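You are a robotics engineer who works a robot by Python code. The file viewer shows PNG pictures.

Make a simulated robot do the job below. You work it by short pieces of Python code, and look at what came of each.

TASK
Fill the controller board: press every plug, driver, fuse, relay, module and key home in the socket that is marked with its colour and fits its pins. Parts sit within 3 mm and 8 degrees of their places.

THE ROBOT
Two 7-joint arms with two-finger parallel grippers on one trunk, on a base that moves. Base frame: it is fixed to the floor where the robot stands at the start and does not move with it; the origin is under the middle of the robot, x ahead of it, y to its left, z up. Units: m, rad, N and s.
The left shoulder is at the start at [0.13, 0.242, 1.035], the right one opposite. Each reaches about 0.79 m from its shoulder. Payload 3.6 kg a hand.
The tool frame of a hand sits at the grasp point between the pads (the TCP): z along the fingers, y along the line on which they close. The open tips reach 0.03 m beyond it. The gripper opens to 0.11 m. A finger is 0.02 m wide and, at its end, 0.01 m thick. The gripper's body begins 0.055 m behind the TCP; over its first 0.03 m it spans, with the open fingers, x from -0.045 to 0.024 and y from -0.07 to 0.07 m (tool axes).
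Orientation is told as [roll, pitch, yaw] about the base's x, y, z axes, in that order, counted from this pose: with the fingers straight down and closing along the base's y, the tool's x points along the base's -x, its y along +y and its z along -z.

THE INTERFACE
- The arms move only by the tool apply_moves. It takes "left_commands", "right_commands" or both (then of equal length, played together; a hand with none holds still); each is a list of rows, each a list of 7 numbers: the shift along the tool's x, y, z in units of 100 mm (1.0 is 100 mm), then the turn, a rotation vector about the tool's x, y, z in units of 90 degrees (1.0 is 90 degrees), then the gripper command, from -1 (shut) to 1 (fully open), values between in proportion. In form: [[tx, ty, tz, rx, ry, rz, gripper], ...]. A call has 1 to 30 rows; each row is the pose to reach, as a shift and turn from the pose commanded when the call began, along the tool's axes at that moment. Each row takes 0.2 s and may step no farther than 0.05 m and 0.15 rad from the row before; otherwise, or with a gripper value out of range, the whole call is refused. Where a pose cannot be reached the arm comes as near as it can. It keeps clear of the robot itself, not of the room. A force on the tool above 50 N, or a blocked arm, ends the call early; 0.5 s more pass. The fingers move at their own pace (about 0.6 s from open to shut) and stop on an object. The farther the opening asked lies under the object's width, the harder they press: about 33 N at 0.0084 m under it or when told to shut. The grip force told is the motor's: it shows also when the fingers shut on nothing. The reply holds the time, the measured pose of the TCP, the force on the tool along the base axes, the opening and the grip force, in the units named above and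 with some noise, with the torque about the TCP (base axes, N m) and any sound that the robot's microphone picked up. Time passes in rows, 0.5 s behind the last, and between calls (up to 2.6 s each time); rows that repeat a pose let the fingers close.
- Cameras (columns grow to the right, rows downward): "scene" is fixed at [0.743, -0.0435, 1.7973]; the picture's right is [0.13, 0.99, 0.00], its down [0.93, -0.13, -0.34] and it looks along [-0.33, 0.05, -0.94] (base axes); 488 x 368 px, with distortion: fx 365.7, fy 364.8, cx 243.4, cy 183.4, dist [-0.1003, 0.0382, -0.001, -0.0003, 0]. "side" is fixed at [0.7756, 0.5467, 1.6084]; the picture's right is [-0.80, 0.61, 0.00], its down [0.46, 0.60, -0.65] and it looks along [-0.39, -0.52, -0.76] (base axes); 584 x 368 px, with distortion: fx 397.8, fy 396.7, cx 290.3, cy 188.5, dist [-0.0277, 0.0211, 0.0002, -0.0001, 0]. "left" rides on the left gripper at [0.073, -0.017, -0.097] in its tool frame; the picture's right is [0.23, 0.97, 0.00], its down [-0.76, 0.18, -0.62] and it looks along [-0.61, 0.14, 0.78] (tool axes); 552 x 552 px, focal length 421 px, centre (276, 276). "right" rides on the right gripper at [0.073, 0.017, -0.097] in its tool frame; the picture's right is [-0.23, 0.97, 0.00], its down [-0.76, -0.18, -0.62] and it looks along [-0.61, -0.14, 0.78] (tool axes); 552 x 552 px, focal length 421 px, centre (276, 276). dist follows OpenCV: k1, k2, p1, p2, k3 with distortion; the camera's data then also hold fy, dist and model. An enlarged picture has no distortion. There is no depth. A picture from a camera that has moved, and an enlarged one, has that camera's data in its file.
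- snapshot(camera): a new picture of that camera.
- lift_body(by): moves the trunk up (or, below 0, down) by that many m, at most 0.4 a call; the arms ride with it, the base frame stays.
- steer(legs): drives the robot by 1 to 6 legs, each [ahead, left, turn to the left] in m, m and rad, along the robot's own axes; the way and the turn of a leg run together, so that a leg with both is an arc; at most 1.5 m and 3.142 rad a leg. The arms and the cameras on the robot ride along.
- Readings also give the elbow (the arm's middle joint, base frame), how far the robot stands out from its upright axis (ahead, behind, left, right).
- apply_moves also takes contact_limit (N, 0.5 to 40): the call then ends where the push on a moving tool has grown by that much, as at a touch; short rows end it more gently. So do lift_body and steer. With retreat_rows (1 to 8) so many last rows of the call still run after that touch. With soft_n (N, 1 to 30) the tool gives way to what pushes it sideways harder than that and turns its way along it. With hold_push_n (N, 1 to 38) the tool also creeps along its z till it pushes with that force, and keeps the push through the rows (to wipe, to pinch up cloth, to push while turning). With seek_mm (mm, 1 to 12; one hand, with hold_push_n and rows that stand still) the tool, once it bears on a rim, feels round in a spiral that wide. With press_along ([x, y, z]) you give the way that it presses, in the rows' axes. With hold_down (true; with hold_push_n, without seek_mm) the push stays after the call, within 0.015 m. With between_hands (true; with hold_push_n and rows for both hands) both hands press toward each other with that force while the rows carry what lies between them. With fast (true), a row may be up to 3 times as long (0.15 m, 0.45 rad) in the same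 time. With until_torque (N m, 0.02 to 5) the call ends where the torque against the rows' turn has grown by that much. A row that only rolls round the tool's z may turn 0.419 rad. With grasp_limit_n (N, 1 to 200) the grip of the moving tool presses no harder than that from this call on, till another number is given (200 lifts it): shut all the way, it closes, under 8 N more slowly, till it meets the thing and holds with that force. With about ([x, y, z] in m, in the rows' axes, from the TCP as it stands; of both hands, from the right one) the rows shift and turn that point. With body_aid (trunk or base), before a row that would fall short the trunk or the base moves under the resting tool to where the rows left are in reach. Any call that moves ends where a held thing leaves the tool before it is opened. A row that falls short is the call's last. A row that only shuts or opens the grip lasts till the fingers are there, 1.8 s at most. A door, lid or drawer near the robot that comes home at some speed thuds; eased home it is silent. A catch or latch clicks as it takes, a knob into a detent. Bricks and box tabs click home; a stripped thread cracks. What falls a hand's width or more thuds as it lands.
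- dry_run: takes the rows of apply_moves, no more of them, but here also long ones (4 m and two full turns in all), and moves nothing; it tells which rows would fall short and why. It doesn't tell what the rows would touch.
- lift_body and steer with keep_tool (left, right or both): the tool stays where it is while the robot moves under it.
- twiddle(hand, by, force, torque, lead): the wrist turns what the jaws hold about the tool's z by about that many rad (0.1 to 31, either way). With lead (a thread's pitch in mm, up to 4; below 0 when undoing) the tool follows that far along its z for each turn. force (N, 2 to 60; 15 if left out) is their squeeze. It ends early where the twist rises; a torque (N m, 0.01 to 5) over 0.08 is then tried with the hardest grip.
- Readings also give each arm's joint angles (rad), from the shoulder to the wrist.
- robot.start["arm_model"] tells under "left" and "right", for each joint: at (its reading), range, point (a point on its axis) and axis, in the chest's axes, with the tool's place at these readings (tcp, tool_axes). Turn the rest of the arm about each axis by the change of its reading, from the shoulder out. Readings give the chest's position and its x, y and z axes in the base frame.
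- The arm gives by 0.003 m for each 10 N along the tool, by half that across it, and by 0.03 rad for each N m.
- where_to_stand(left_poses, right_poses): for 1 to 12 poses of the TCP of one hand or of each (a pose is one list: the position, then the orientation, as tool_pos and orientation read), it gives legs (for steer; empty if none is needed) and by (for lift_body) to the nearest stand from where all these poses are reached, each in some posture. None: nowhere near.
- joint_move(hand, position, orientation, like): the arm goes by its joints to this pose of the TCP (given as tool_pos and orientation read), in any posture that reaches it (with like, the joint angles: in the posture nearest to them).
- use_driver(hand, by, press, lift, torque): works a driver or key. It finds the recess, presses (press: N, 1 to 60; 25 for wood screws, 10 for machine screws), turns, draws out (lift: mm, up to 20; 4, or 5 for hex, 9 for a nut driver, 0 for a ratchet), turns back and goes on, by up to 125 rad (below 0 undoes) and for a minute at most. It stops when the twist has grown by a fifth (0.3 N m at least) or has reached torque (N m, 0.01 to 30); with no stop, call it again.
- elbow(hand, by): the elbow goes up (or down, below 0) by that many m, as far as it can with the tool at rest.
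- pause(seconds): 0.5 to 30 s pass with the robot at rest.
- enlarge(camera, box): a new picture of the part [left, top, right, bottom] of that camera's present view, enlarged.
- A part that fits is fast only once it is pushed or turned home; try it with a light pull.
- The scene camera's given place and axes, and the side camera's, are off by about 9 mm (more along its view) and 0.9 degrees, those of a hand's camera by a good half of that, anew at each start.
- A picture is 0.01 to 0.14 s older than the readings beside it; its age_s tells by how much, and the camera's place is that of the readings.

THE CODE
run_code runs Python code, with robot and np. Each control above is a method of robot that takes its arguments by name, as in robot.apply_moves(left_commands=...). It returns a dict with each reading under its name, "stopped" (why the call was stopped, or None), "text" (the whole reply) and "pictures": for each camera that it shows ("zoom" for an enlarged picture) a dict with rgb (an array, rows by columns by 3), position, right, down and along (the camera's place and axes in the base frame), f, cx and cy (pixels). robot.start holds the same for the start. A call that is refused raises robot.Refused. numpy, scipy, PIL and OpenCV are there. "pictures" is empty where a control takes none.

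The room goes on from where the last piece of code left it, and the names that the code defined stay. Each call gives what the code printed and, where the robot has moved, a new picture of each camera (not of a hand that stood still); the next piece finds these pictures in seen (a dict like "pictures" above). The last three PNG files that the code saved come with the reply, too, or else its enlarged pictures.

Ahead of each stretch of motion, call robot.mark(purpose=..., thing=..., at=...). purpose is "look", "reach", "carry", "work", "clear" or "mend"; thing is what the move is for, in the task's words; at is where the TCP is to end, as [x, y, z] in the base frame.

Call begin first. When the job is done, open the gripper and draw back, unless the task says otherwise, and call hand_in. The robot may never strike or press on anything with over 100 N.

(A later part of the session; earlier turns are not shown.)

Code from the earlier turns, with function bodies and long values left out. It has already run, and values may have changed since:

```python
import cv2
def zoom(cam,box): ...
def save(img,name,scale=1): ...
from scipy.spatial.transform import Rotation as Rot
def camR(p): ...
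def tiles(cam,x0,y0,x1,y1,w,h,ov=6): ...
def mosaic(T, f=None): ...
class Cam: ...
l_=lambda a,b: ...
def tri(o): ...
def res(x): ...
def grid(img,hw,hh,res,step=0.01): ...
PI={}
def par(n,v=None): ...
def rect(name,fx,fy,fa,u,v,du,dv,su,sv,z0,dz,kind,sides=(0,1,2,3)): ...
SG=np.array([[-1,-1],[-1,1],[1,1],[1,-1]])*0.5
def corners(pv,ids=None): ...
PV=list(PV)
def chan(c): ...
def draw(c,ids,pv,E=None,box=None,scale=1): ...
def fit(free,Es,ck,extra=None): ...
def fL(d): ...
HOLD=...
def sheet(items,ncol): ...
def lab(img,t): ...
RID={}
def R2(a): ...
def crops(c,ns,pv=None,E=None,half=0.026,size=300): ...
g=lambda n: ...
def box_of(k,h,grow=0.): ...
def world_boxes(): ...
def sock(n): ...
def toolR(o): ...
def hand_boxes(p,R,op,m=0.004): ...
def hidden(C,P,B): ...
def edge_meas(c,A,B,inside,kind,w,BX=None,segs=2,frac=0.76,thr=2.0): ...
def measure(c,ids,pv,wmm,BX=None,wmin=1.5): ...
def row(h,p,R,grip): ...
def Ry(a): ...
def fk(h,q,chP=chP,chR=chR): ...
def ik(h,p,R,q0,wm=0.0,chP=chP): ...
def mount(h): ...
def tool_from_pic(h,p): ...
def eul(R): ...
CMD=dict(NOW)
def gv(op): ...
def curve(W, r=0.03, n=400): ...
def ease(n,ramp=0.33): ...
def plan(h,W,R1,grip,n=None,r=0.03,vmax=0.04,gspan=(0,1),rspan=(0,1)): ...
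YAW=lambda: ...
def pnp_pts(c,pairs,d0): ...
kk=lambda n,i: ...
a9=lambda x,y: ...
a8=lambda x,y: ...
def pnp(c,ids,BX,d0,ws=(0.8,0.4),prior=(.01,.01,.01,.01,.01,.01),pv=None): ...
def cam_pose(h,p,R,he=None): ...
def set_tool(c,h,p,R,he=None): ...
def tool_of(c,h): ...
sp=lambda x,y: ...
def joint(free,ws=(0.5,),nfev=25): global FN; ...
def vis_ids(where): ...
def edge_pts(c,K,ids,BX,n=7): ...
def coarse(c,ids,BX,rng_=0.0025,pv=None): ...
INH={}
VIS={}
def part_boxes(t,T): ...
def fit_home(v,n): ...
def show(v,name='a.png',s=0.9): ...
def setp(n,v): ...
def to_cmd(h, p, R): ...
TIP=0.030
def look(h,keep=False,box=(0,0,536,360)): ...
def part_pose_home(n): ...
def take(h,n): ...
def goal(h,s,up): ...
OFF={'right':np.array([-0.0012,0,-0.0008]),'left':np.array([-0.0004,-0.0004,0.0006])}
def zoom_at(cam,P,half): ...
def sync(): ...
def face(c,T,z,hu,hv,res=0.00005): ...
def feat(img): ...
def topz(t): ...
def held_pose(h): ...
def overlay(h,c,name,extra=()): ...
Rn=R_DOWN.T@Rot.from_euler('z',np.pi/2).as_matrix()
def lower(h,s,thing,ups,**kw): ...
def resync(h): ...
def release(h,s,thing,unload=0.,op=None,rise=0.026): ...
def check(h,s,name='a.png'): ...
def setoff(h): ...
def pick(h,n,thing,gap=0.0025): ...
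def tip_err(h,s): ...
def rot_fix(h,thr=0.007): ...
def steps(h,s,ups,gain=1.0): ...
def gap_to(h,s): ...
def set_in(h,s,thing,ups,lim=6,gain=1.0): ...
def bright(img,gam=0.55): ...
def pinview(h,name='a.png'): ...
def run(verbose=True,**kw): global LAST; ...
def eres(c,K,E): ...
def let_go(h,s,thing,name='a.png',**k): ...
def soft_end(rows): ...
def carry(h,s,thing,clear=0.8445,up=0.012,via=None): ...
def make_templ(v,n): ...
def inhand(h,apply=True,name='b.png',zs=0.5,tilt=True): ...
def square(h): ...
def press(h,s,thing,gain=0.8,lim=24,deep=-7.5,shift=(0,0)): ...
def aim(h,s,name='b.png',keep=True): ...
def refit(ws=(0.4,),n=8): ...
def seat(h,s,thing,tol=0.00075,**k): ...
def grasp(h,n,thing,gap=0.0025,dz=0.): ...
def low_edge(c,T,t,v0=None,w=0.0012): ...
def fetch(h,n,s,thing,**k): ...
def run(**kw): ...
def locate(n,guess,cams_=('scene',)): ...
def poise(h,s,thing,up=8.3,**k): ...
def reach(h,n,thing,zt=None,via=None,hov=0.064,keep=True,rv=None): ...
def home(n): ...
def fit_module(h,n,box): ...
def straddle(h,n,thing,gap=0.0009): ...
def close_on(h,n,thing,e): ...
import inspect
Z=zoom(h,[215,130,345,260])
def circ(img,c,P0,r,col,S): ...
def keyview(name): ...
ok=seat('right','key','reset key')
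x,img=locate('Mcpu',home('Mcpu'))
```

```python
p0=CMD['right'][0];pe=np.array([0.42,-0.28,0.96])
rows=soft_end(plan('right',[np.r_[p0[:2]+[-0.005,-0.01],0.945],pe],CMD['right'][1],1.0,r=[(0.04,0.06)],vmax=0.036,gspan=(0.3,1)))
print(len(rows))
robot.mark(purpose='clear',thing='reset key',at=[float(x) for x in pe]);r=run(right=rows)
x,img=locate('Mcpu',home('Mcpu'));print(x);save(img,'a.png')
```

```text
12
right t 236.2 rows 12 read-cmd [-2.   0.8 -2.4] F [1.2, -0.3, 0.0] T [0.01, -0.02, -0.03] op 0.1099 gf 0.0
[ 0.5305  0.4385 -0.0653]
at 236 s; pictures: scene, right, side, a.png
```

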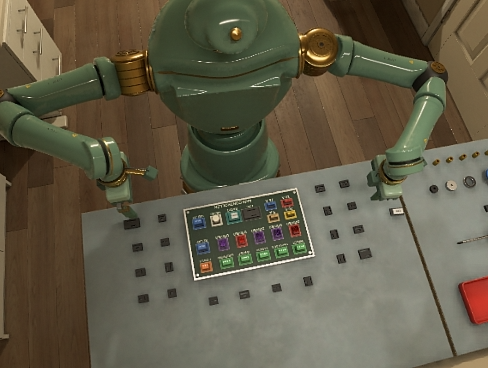

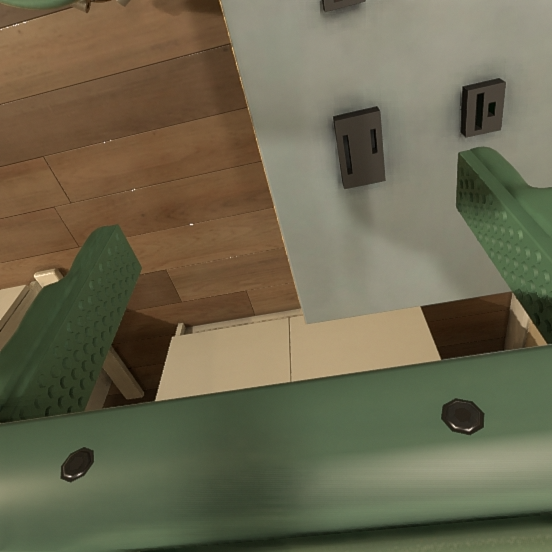

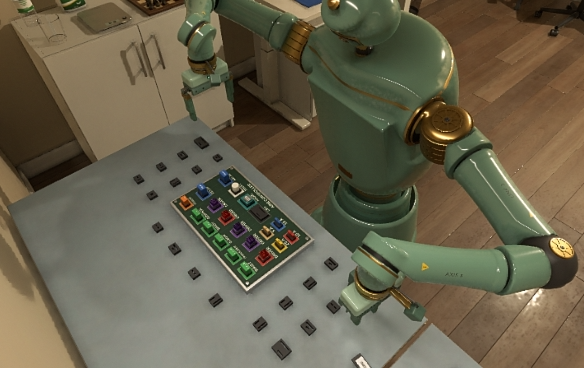

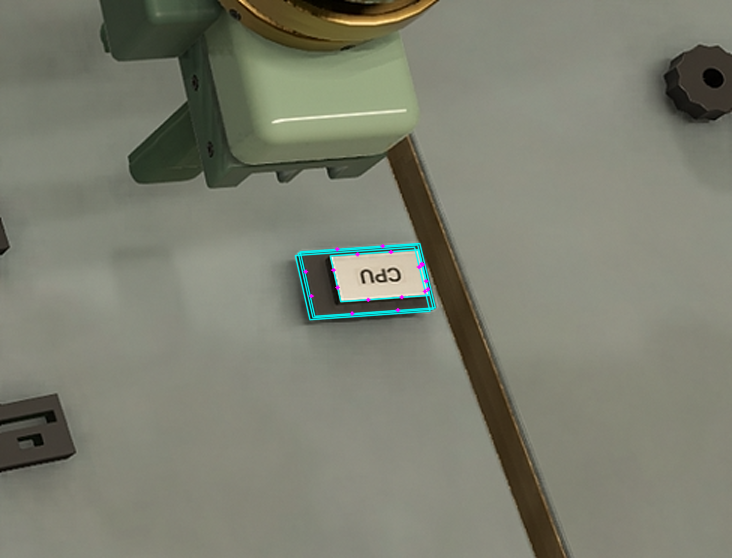

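```python
for k,val in zip(('.x','.y','.a'),x): PV[PI['Mcpu'+k]]=float(val)
print(OFF['left'],VIS['left'][0]-CMD['left'][0],TIP)
OFF['left']=np.array([0.,0.,0.001])
v=reach('left','Mcpu','CPU module',zt=0.868,hov=0.045,rv=0.012,keep=False)
fit_module('left','Mcpu',[200,110,350,260]);v=look('left',keep=False);fit_module('left','Mcpu',[200,110,350,260])
```

```text
[ 0.0002 -0.0002 -0.0003] [-0.0004 -0.0001  0.0026] 0.03
left t 237.9 rows 7 read-cmd [-1.2  2.   2.2] F [-0.7, -0.2, -0.7] T [0.0, 0.02, -0.03] op 0.034 gf 0.0
left vis [529.46 438.48 852.87] [    2.7     3.  -1633.7] vis-odo [ 0.15 -1.23 -0.11 -0.1   0.05 -0.04] vis-cmd [-1.08 -0.06  2.03] n 27 med 0.047 in 0.63
template low edge 19.05
[530.71 438.57 -66.16   2.29  29.21  15.08  39.9   22.15] [ 0.16  0.03 -0.84  0.01  0.01 -0.41  0.    0.25] 24
template low edge 19.07
left vis [529.52 439.49 852.85] [    2.8     3.  -1633.6] vis-odo [ 0.21 -0.22 -0.12 -0.05 -0.11  0.03] vis-cmd [-1.03  0.95  2.02] n 28 med 0.038 in 0.89
[530.69 438.42 -65.8    2.04  29.68  15.08  40.23  22.16] [-0.02 -0.16  0.36 -0.25  0.46  0.    0.33  0.01] 36
template low edge 20.12
at 238 s; pictures: scene, left, side, b.png
```

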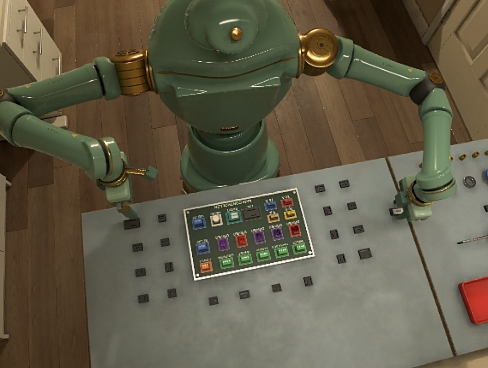

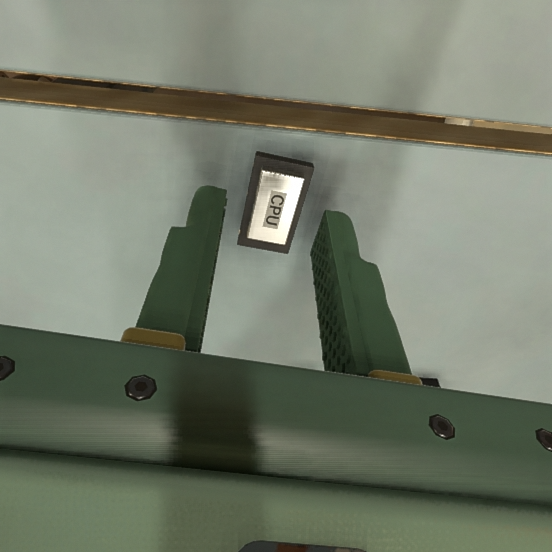

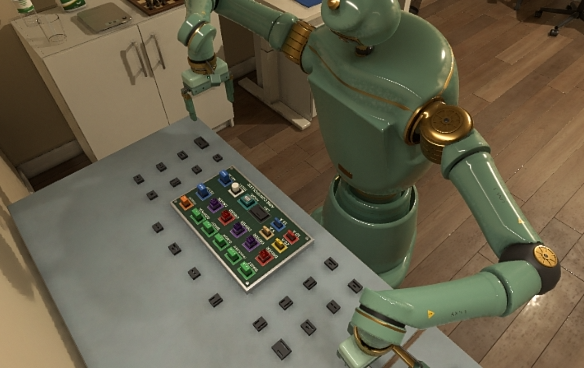

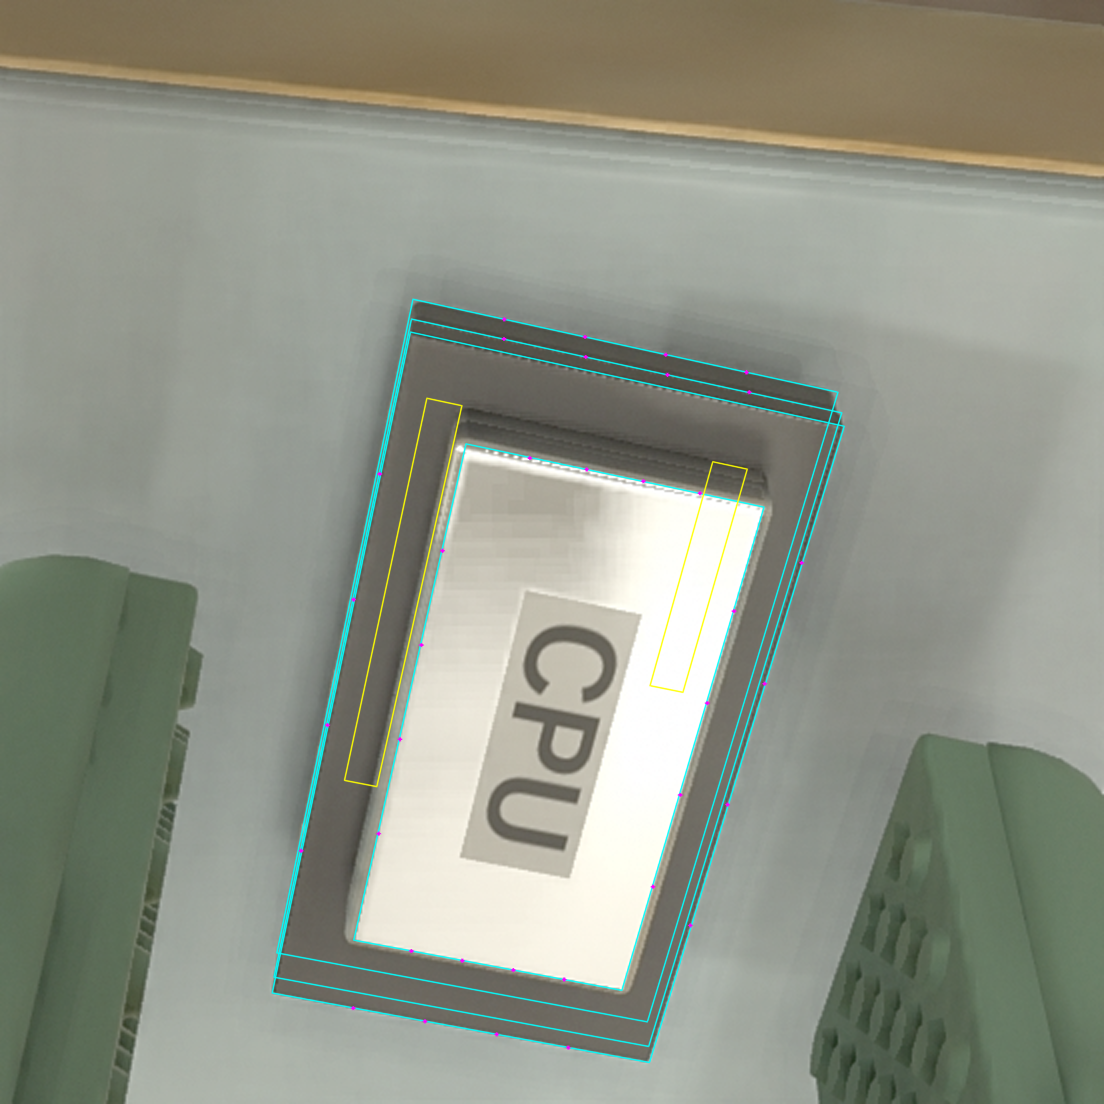

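```python
v=look('left',keep=False);setoff('left')
e,v=straddle('left','Mcpu','CPU module')
show(v,'a.png');print(LAST['left_contact_force'])
```

```text
left vis [529.5  439.53 852.95] [    2.8     3.1 -1633.6] vis-odo [ 0.19 -0.18 -0.02 -0.01 -0.12  0.01] vis-cmd [-1.04  0.99  2.12] n 28 med 0.032 in 1.0
left t 238.9 rows 4 read-cmd [-2.3 -0.2  1.8] F [0.3, 0.1, 0.6] T [-0.02, 0.0, 0.03] op 0.0272 gf 0.1
left vis [530.21 438.05 837.25] [    4.1     3.2 -1633.8] vis-odo [ 0.41  1.01 -0.02  0.08 -0.13 -0.1 ] vis-cmd [-1.53  0.62  1.63] n 25 med 0.04 in 0.8
off target mm [-0.48 -0.37 -0.49] tilt [ 2.9 -4.3  2.8]
[0.3, 0.1, 0.6]
at 239 s; pictures: scene, left, side, a.png
```

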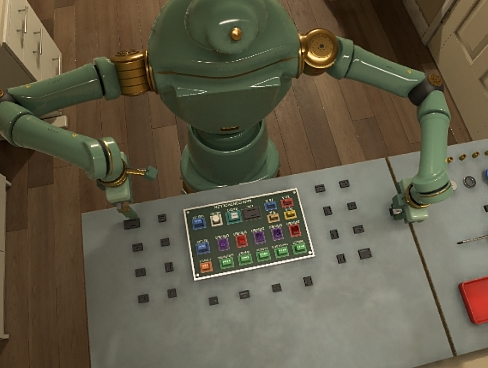

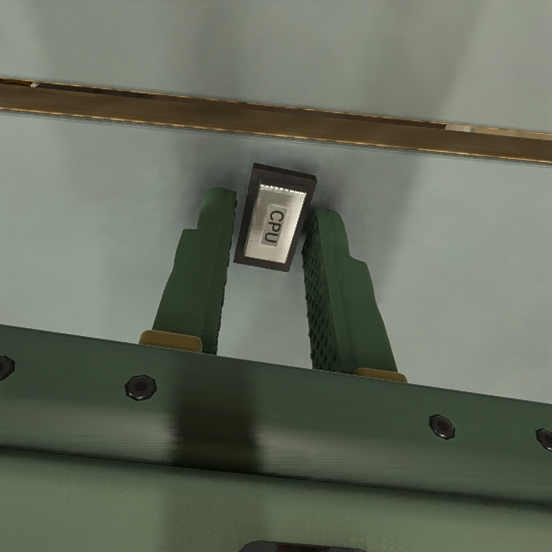

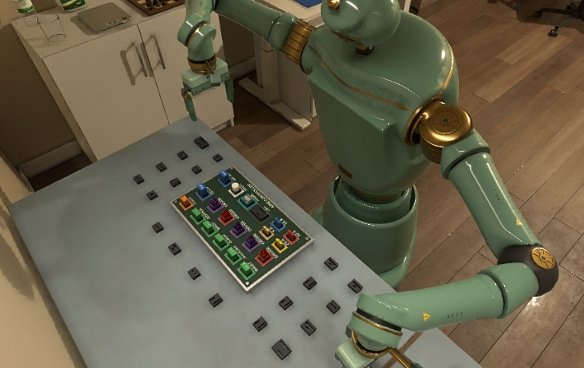

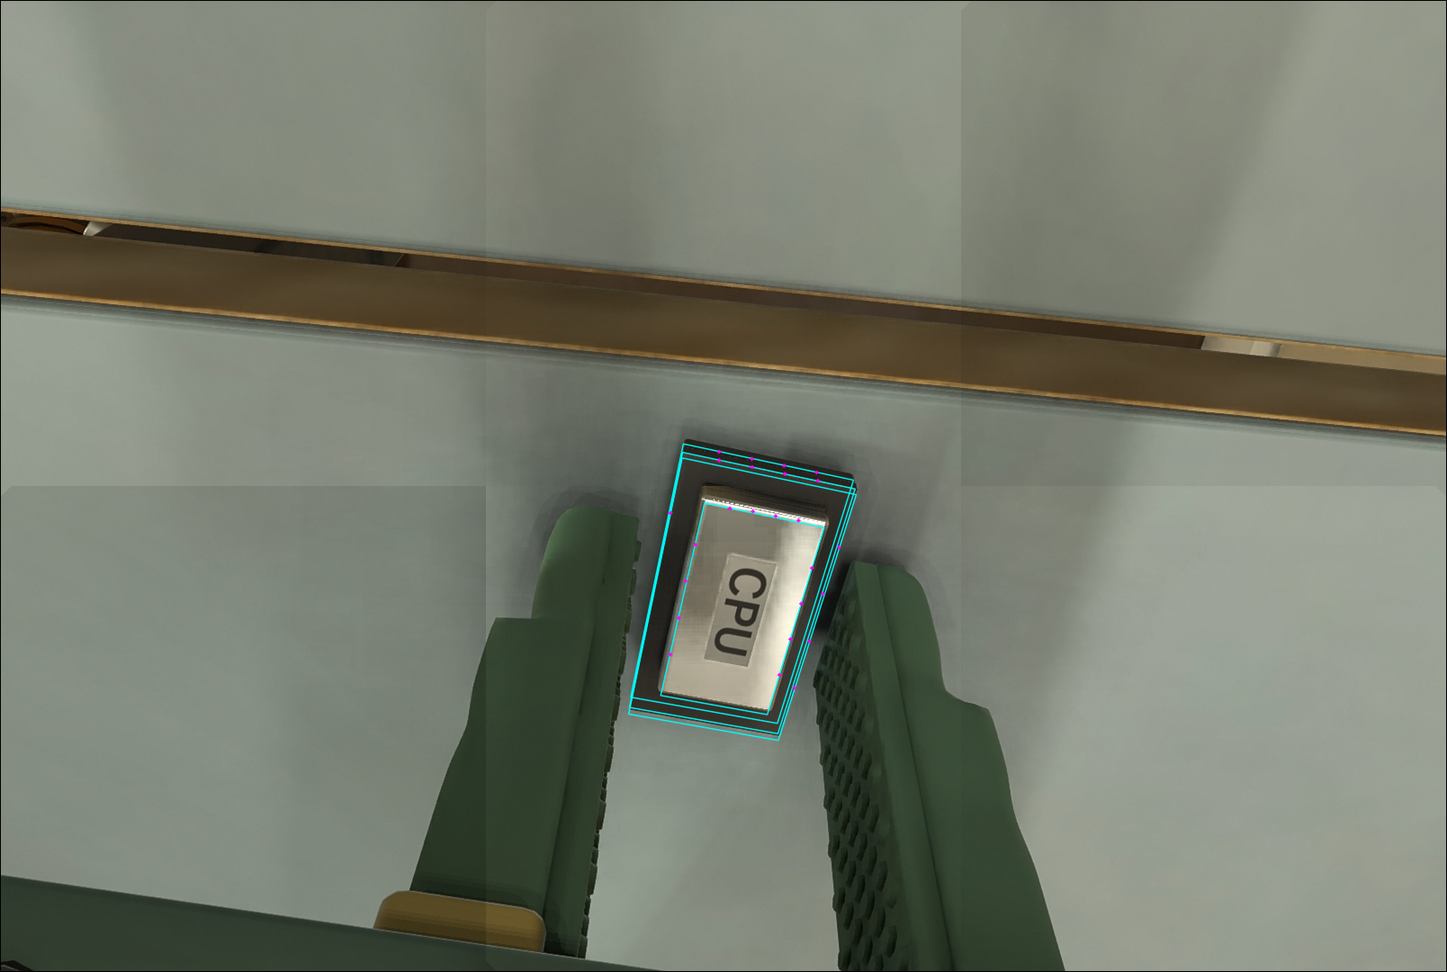

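```python
VIS['left']=(VIS['left'][0]+[0,-0.001,0],VIS['left'][1])
h='left';Z=zoom(h,[205,145,345,285]);c=Cam(Z);set_tool(c,h,*VIS[h]);c.rgb=bright(c.rgb,0.6);save(draw(c,RID['Mcpu'],PV,None,None,2) if False else draw(c,RID['Mcpu'],PV,measure(c,RID['Mcpu'],np.array(PV),0.3),None,2),'a.png')
```

```text
at 239 s; pictures: a.png
```

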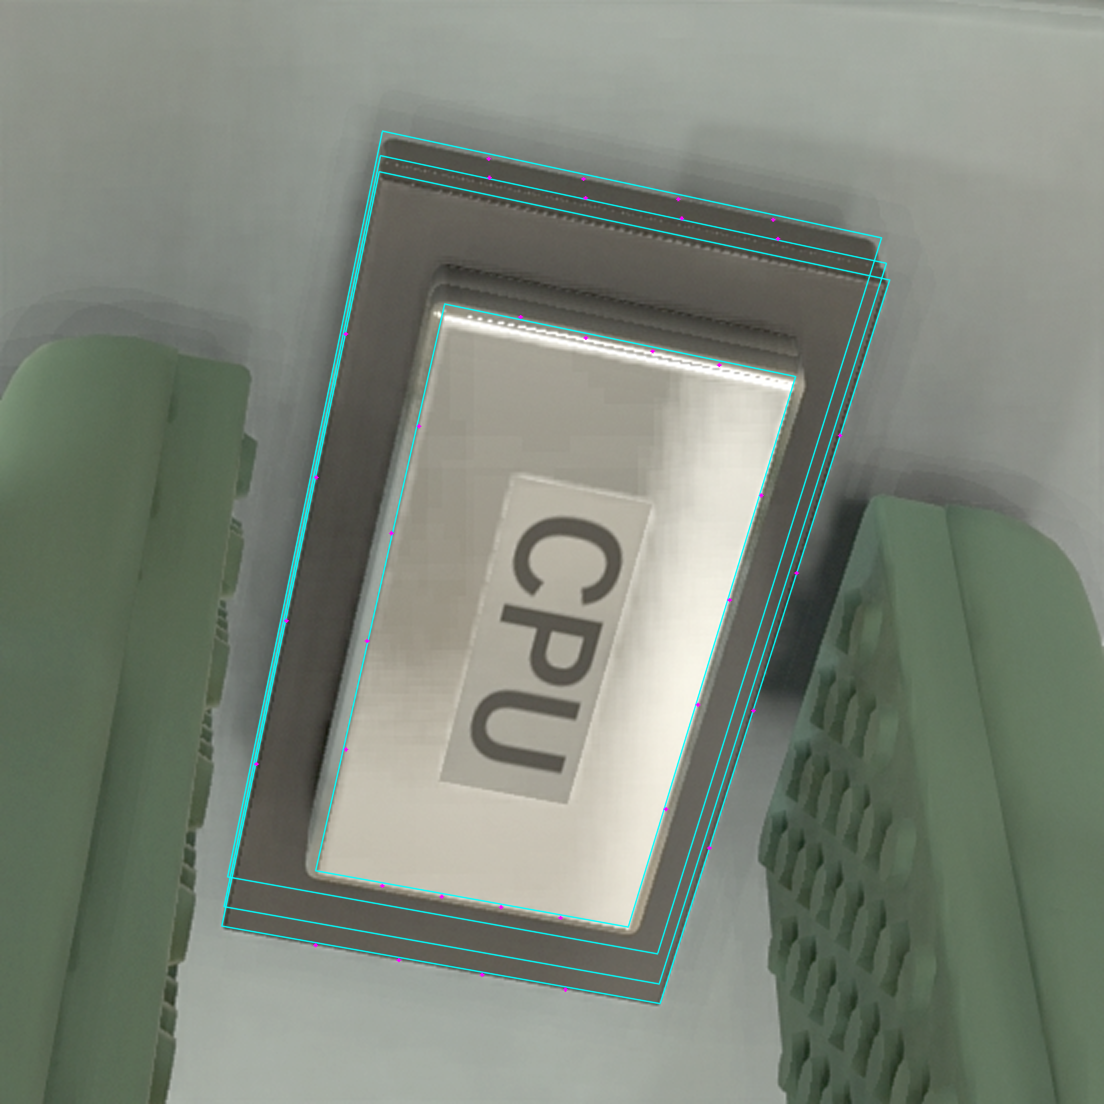

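```python
VIS['left']=(VIS['left'][0]+[0,0.0002,0],VIS['left'][1]);v=look('left');setoff('left')
e=VIS['left'][0]-(home('Mcpu')+[0,0,TIP+0.001]);print(e*1e3)
ok=close_on('left','Mcpu','CPU module',e);print(ok,INH['left'][0]*1e3)
```

```text
left vis [530.21 438.04 837.24] [    4.1     3.2 -1633.8] vis-odo [ 0.42  1.   -0.03  0.08 -0.13 -0.1 ] vis-cmd [-1.53  0.62  1.62] n 25 med 0.039 in 0.8
[-0.4805 -0.375  -0.5978]
left t 239.6 rows 2 read-cmd [-1.2  0.2  1. ] F [0.2, -0.5, 0.1] T [0.03, -0.04, -0.03] op 0.0212 gf 33.5
code22:23: RuntimeWarning: Mean of empty slice.
  ray=(P.mean(0)-c.C);ray/=abs(ray[2])
numpy/_core/_methods.py:144: RuntimeWarning: invalid value encountered in scalar divide
  ret = ret.dtype.type(ret / rcount)
Traceback (most recent call last):
  File "code25", line 3, in look
    def look(h,keep=False,box=(0,0,536,360)): return _look(h,keep,(8,0,544,360) if h=='right' else (0,0,536,360))
                                                     ~~~~~^^^^^^^^^^^^^^^^^^^^^^^^^^^^^^^^^^^^^^^^^^^^^^^^^^^^^^^
  File "code22", line 40, in look
    x=np.r_[coarse(c,ids,bx(p0,R0,0.002)),0,0,0]
            ~~~~~~^^^^^^^^^^^^^^^^^^^^^^^
  File "code22", line 24, in coarse
    gs=[best+[x,y,0]+ray*z for x in np.arange(-rg,rg+1e-9,stp) for y in np.arange(-rg,rg+1e-9,stp) for z in zr];best=max(gs,key=sc)
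                                                                                                                     ~~~^^^^^^^^^^^
  File "code22", line 19, in sc
    uv=np.round(c.proj(P-d)).astype(int);ok=(uv[:,0]>4)&(uv[:,1]>4)&(uv[:,0]<W-5)&(uv[:,1]<H-5);u,v=uv[ok].T
                       ~^~
ValueError: operands could not be broadcast together with shapes (0,) (3,)
at 240 s; pictures: scene, left, side, 1453_zoom.png, 1454_zoom.png, 1455_zoom.png
```

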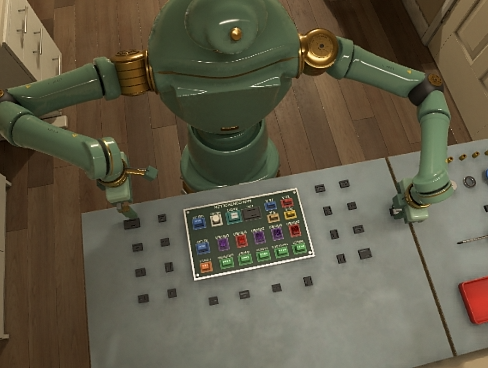

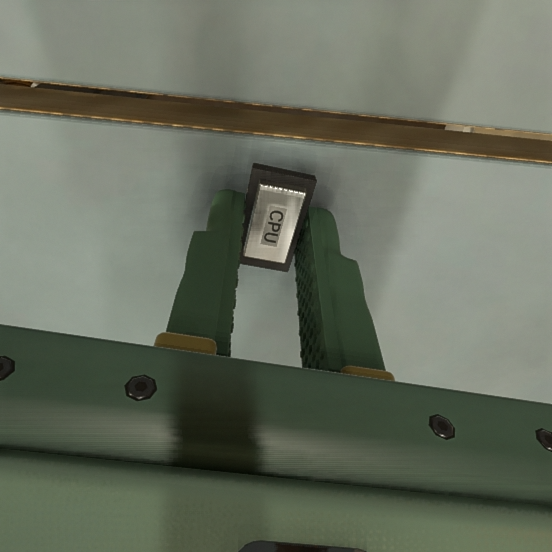

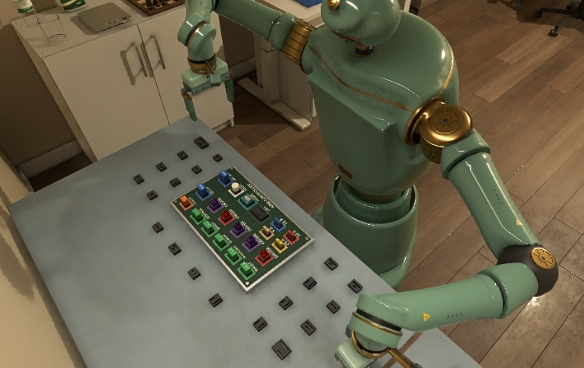

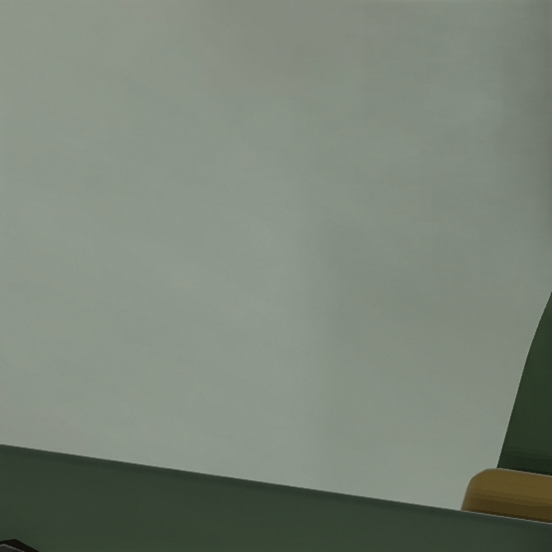

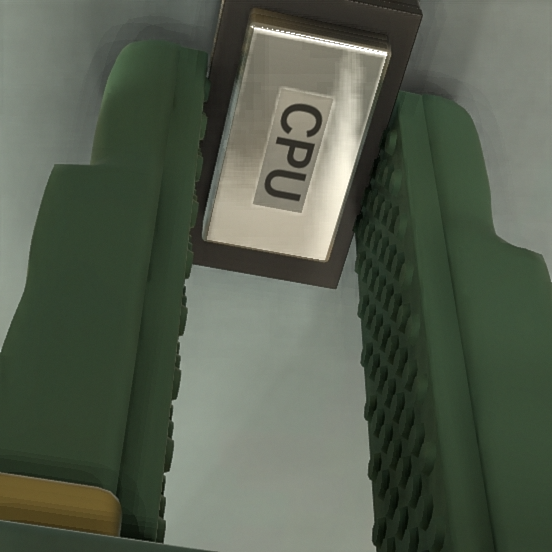

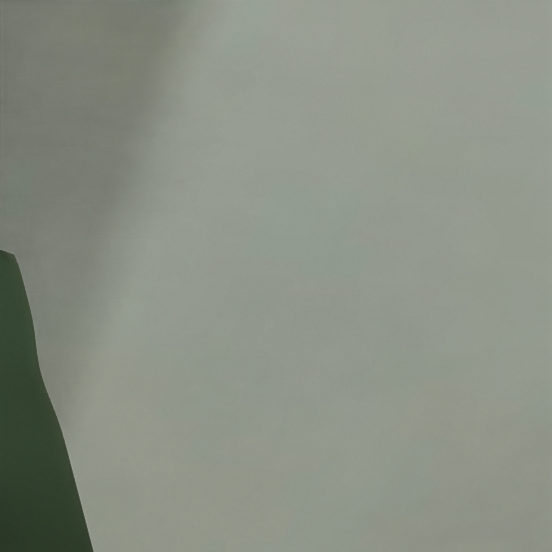

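```python
h='left';M=robot.snapshot(camera=h)['pictures'][h];rep=tool_from_pic(h,M);rd=(np.array(LAST[h+'_tool_pos']),toolR(LAST[h+'_orientation']))
p0=(rep[0]+rd[0])/2+[0.0003,0,0];R0=Rot.from_rotvec(0.35*Rot.from_matrix(rd[1]@rep[1].T).as_rotvec()).as_matrix()@rep[1]
VIS[h]=(p0,R0);print(p0*1e3,eul(R0)*1e3,(p0-CMD[h][0])*1e3);take(h,'Mcpu')
x=inhand(h,apply=True,name='a.png',tilt=False,zs=0.3);print(INH[h][0]*1e3)
```

```text
[531.1129 437.1555 837.887 ] [    2.899      2.6081 -1633.7613] [-0.9594 -0.4578  1.7293]
in hand [ 1.15  0.   31.05]
in-hand shift du,dv mm, yaw mrad, along view mm [ 0.28 -0.46 -0.77  0.52] tilt mrad 0.0 low-edge rest -0.02 corr 0.91
[ 1.0113  0.2072 30.5336]
at 240 s; pictures: a.png
```

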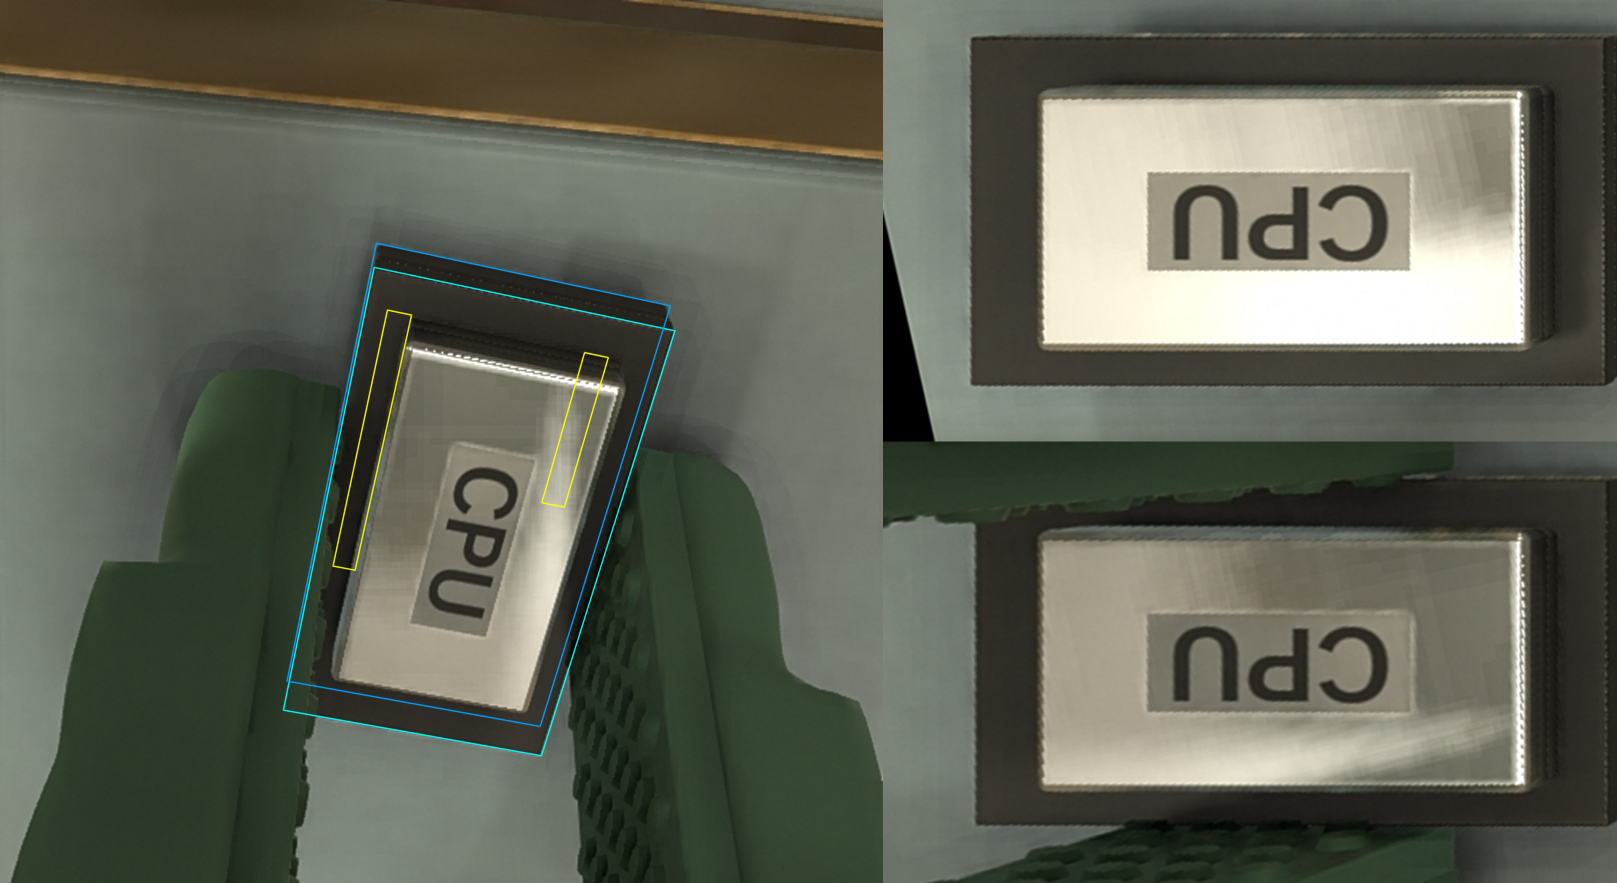

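```python
square('left');setoff('left');print({t:round(0.8275+topz(t),4) for t in ('fuse','driver','plug','relay','radio')})
OFF['left']=np.array([0.0003,0.,0.0008]);VIS['left']=(CMD['left'][0]+OFF['left'],VIS['left'][1])
r=carry('left','cpu','CPU module',clear=max(0.8445,0.8275+topz('fuse')))
v=look('left');x=inhand('left',tilt=False,zs=0.2);square('left');setoff('left')
print(INH['left'][0]*1e3, Rot.from_euler('z',g('ba')).as_matrix().T@tip_err('left','cpu')*1e3)
```

```text
{'fuse': 0.84, 'driver': 0.8438, 'plug': 0.8434, 'relay': 0.8494, 'radio': 0.8359}
left t 244.2 rows 22 read-cmd [ 0.3 -1.1  0.8] F [0.1, 0.3, -0.9] T [0.01, 0.01, 0.0] op 0.0212 gf 32.9
left vis [481.73  19.3  869.76] [    0.2     0.6 -1513.9] vis-odo [-0.01 -1.11  0.58 -0.13 -0.11  1.02] vis-cmd [ 0.99 -2.08  0.55] n 138 med 0.028 in 0.93
in-hand shift du,dv mm, yaw mrad, along view mm [ 0.22 -0.05  1.15  0.59] tilt mrad 0.0 low-edge rest 0.04 corr 0.81
[ 1.3268  0.     29.945 ] [ 0.5742 -1.7761 12.3374]
at 244 s; pictures: scene, left, side, b.png
```

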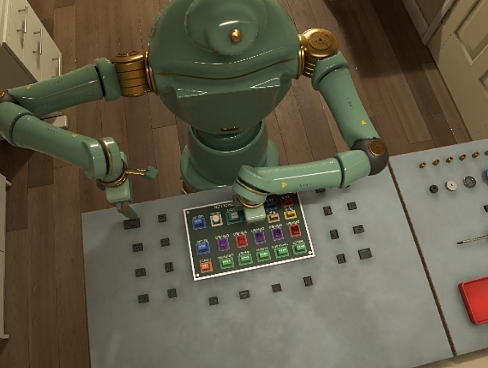

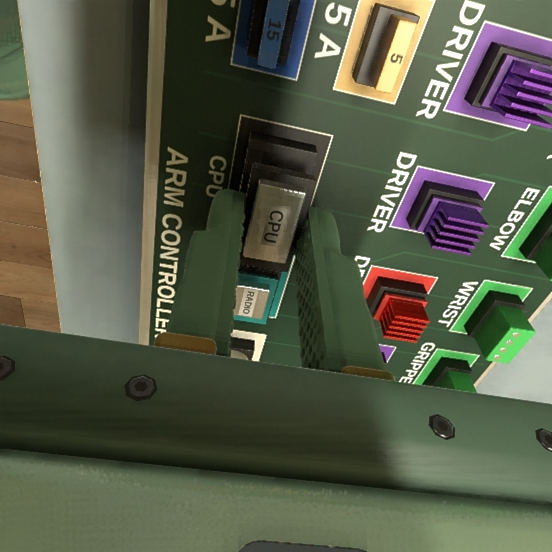

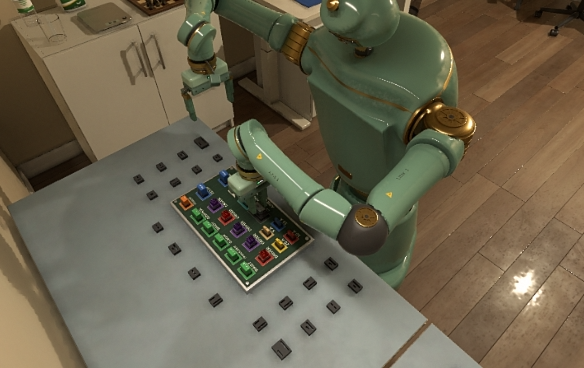

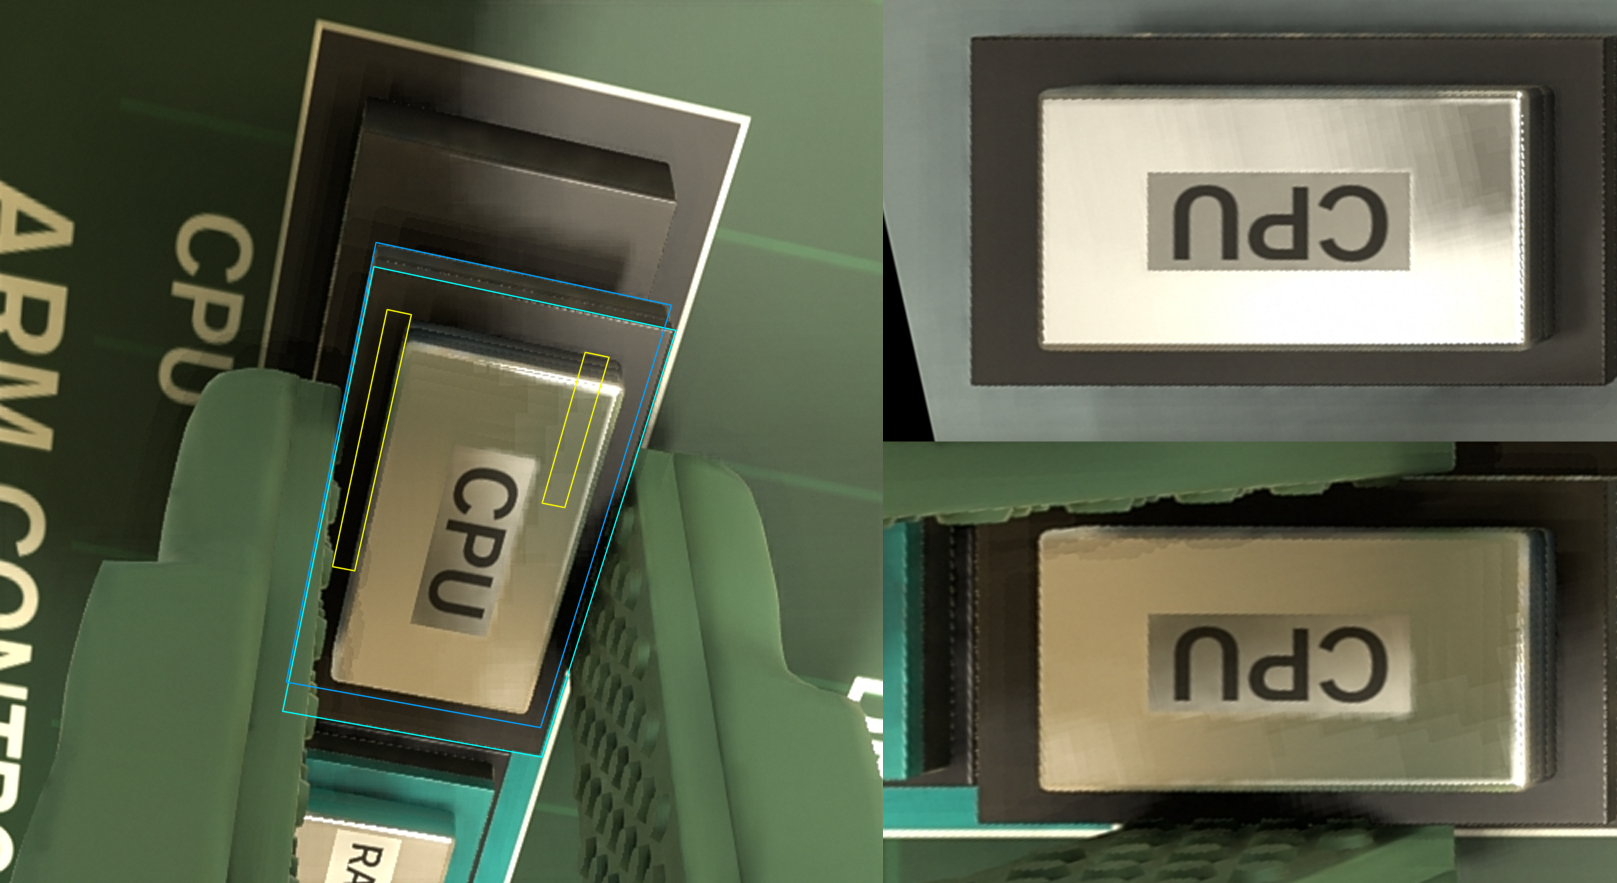

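```python
INH['left']=(np.array([0.00097,0.00005,0.0306]),Rn)
ok=seat('left','cpu','CPU module');print(ok)
```

```text
left t 245.3 rows 4 read-cmd [ 0.7 -0.2 -0.9] F [-0.2, -0.1, -0.4] T [0.0, 0.0, -0.02] op 0.0212 gf 32.8
left vis [480.45  21.19 865.67] [    0.1    -0.2 -1513.8] vis-odo [-0.04 -0.19  0.26  0.41 -0.2   0.08] vis-cmd [ 0.41 -0.39 -0.31] n 137 med 0.029 in 0.93
pins minus slots (u,v), height over seat, mm [-0.55 -0.19  7.59]
left t 247.4 rows 8 read-cmd [-0.3 -0.6  6.7] F [1.3, -0.5, 15.6] T [0.1, 0.07, 0.01] op 0.0212 gf 32.9
   >> ['heard: snap']
left vis [481.07  20.73 857.78] [    1.9    -0.8 -1513.5] vis-odo [ 0.98 -0.14 -0.39 -0.05 -1.18 -0.13] vis-cmd [ 0.66 -1.01  6.9 ] n 131 med 0.033 in 0.92
pins minus slots (u,v), height over seat, mm [ 0.11 -0.71 -0.3 ]
seated True
True
at 247 s; pictures: scene, left, side, c.png
```

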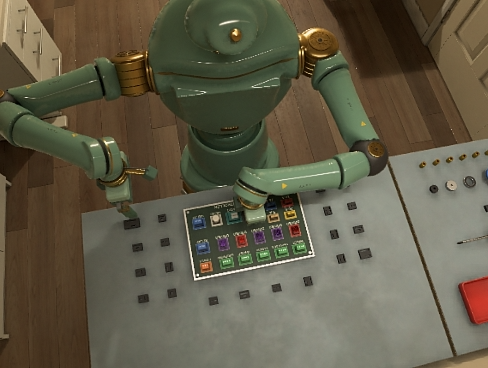

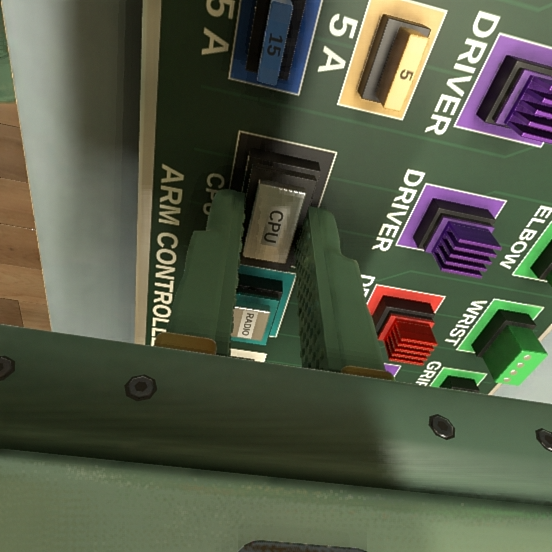

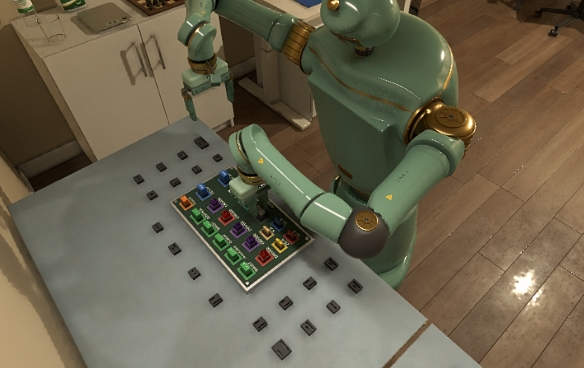

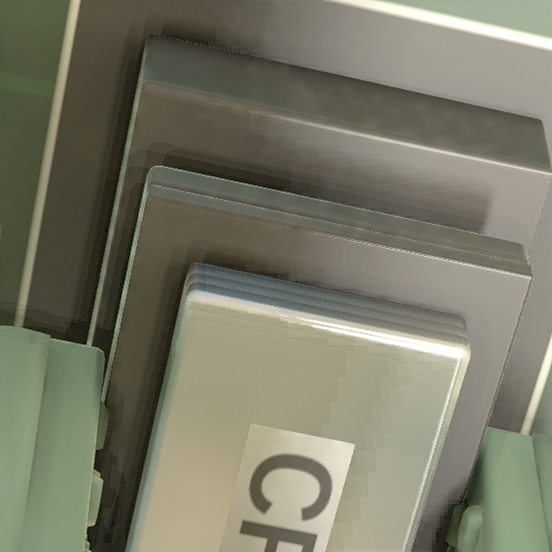

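```python
v=let_go('left','cpu','CPU module');show(v,'b.png')
```

```text
left t 249.1 rows 5 read-cmd [0.1 0.2 0.7] F [0.4, 0.3, 0.0] T [0.03, -0.01, -0.03] op 0.0339 gf 0.0
left vis [481.37  21.8  882.98] [    2.2     0.1 -1513.3] vis-odo [ 0.51  0.3  -0.48  0.67 -1.57 -0.51] vis-cmd [0.96 0.06 0.02] n 182 med 0.028 in 0.93
at 249 s; pictures: scene, left, side, a.png, b.png
```

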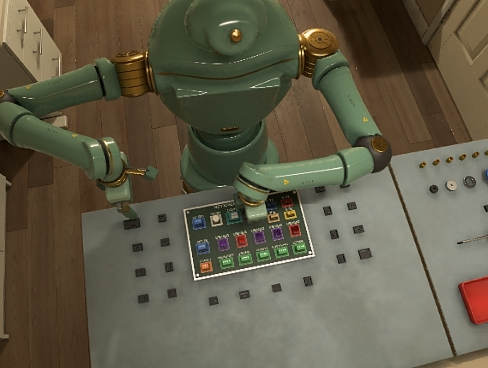

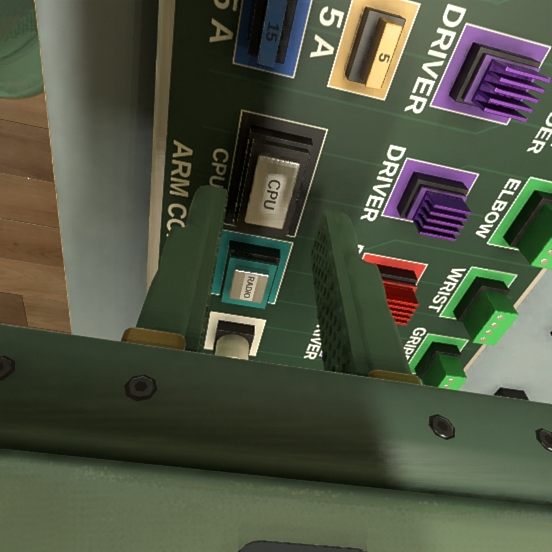

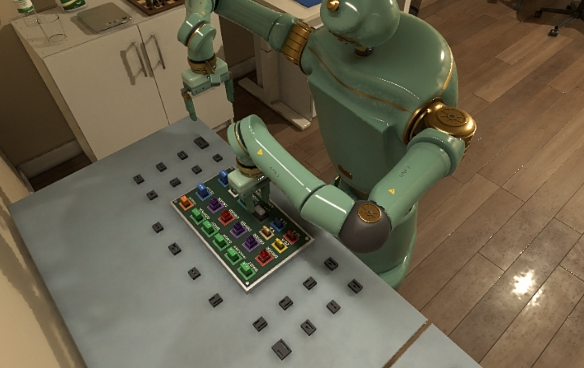

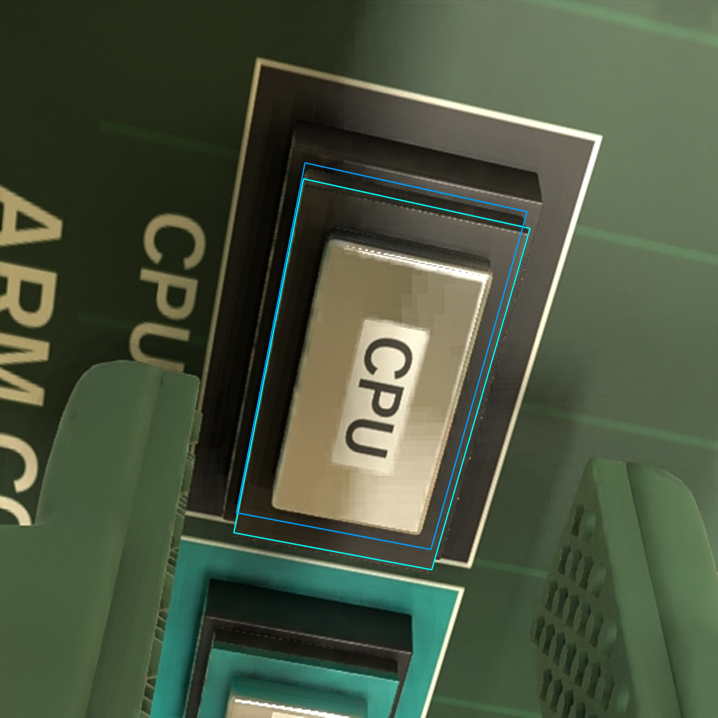

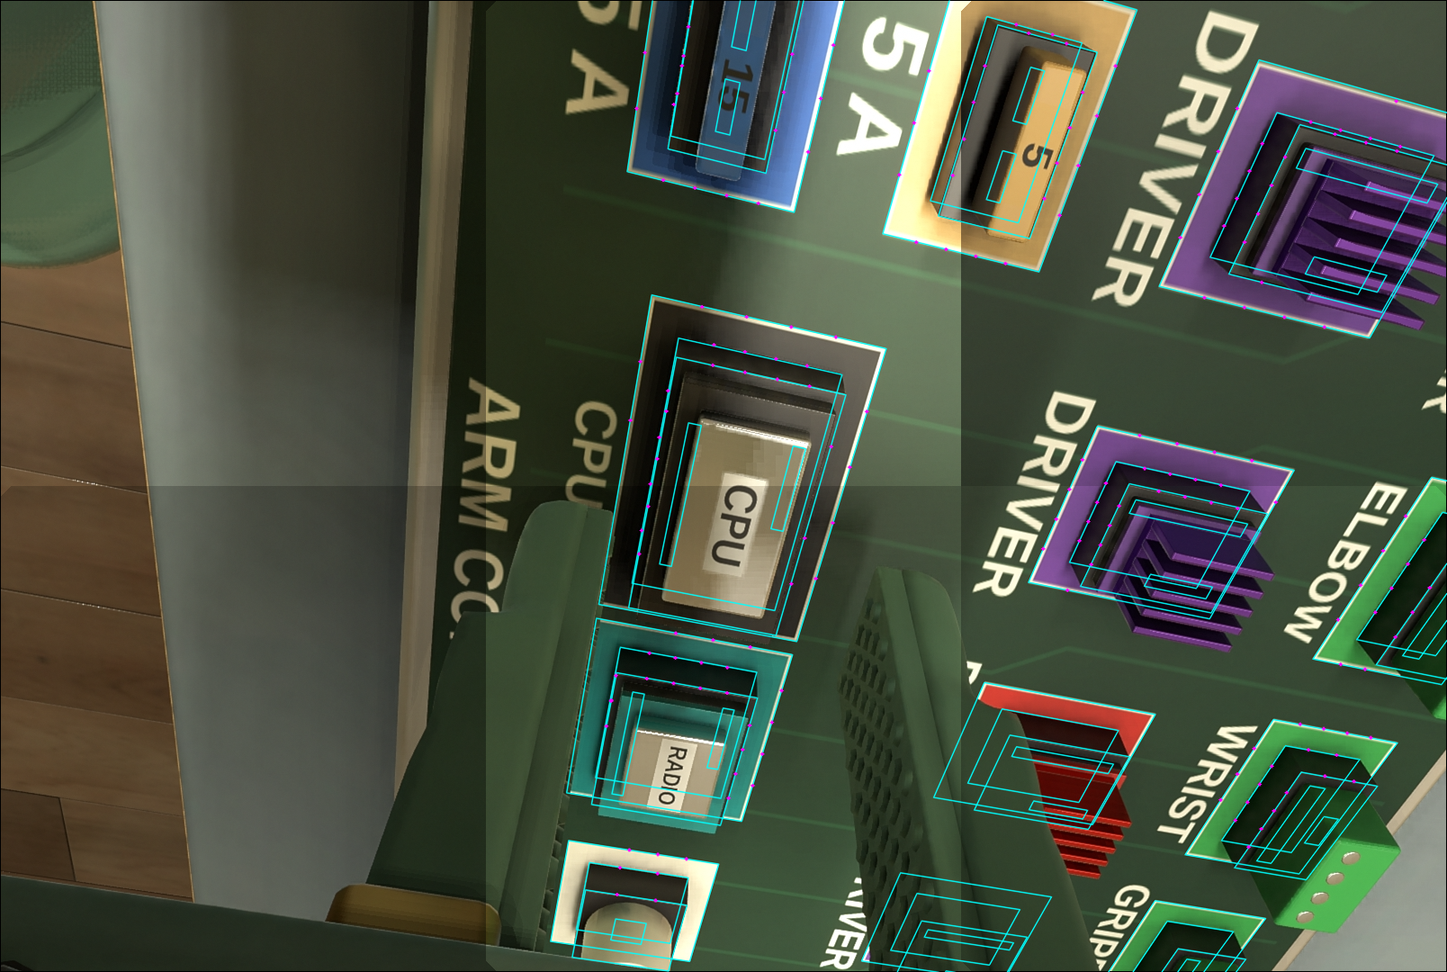

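```python
p0=CMD['left'][0];pe=np.array([0.42,0.28,0.96])
rows=soft_end(plan('left',[np.r_[p0[:2]+[-0.005,0.01],0.945],pe],CMD['left'][1],1.0,r=[(0.04,0.06)],vmax=0.036,gspan=(0.3,1)))
robot.mark(purpose='clear',thing='CPU module',at=[float(x) for x in pe]);r=run(left=rows)
def wire(cam,box,S=2.4):
    z=zoom(cam,box);return cv2.resize(bright(z['rgb'],0.8),None,fx=S,fy=S,interpolation=cv2.INTER_CUBIC)
save(wire('scene',[178,182,322,290],3),'a.png');save(wire('side',[166,160,320,295],2.8),'b.png')
```

```text
left t 252.2 rows 14 read-cmd [-1.  -0.1 -0.5] F [0.4, 0.4, -0.4] T [0.02, -0.01, 0.0] op 0.11 gf 0.0
at 252 s; pictures: scene, left, side, a.png, b.png
```

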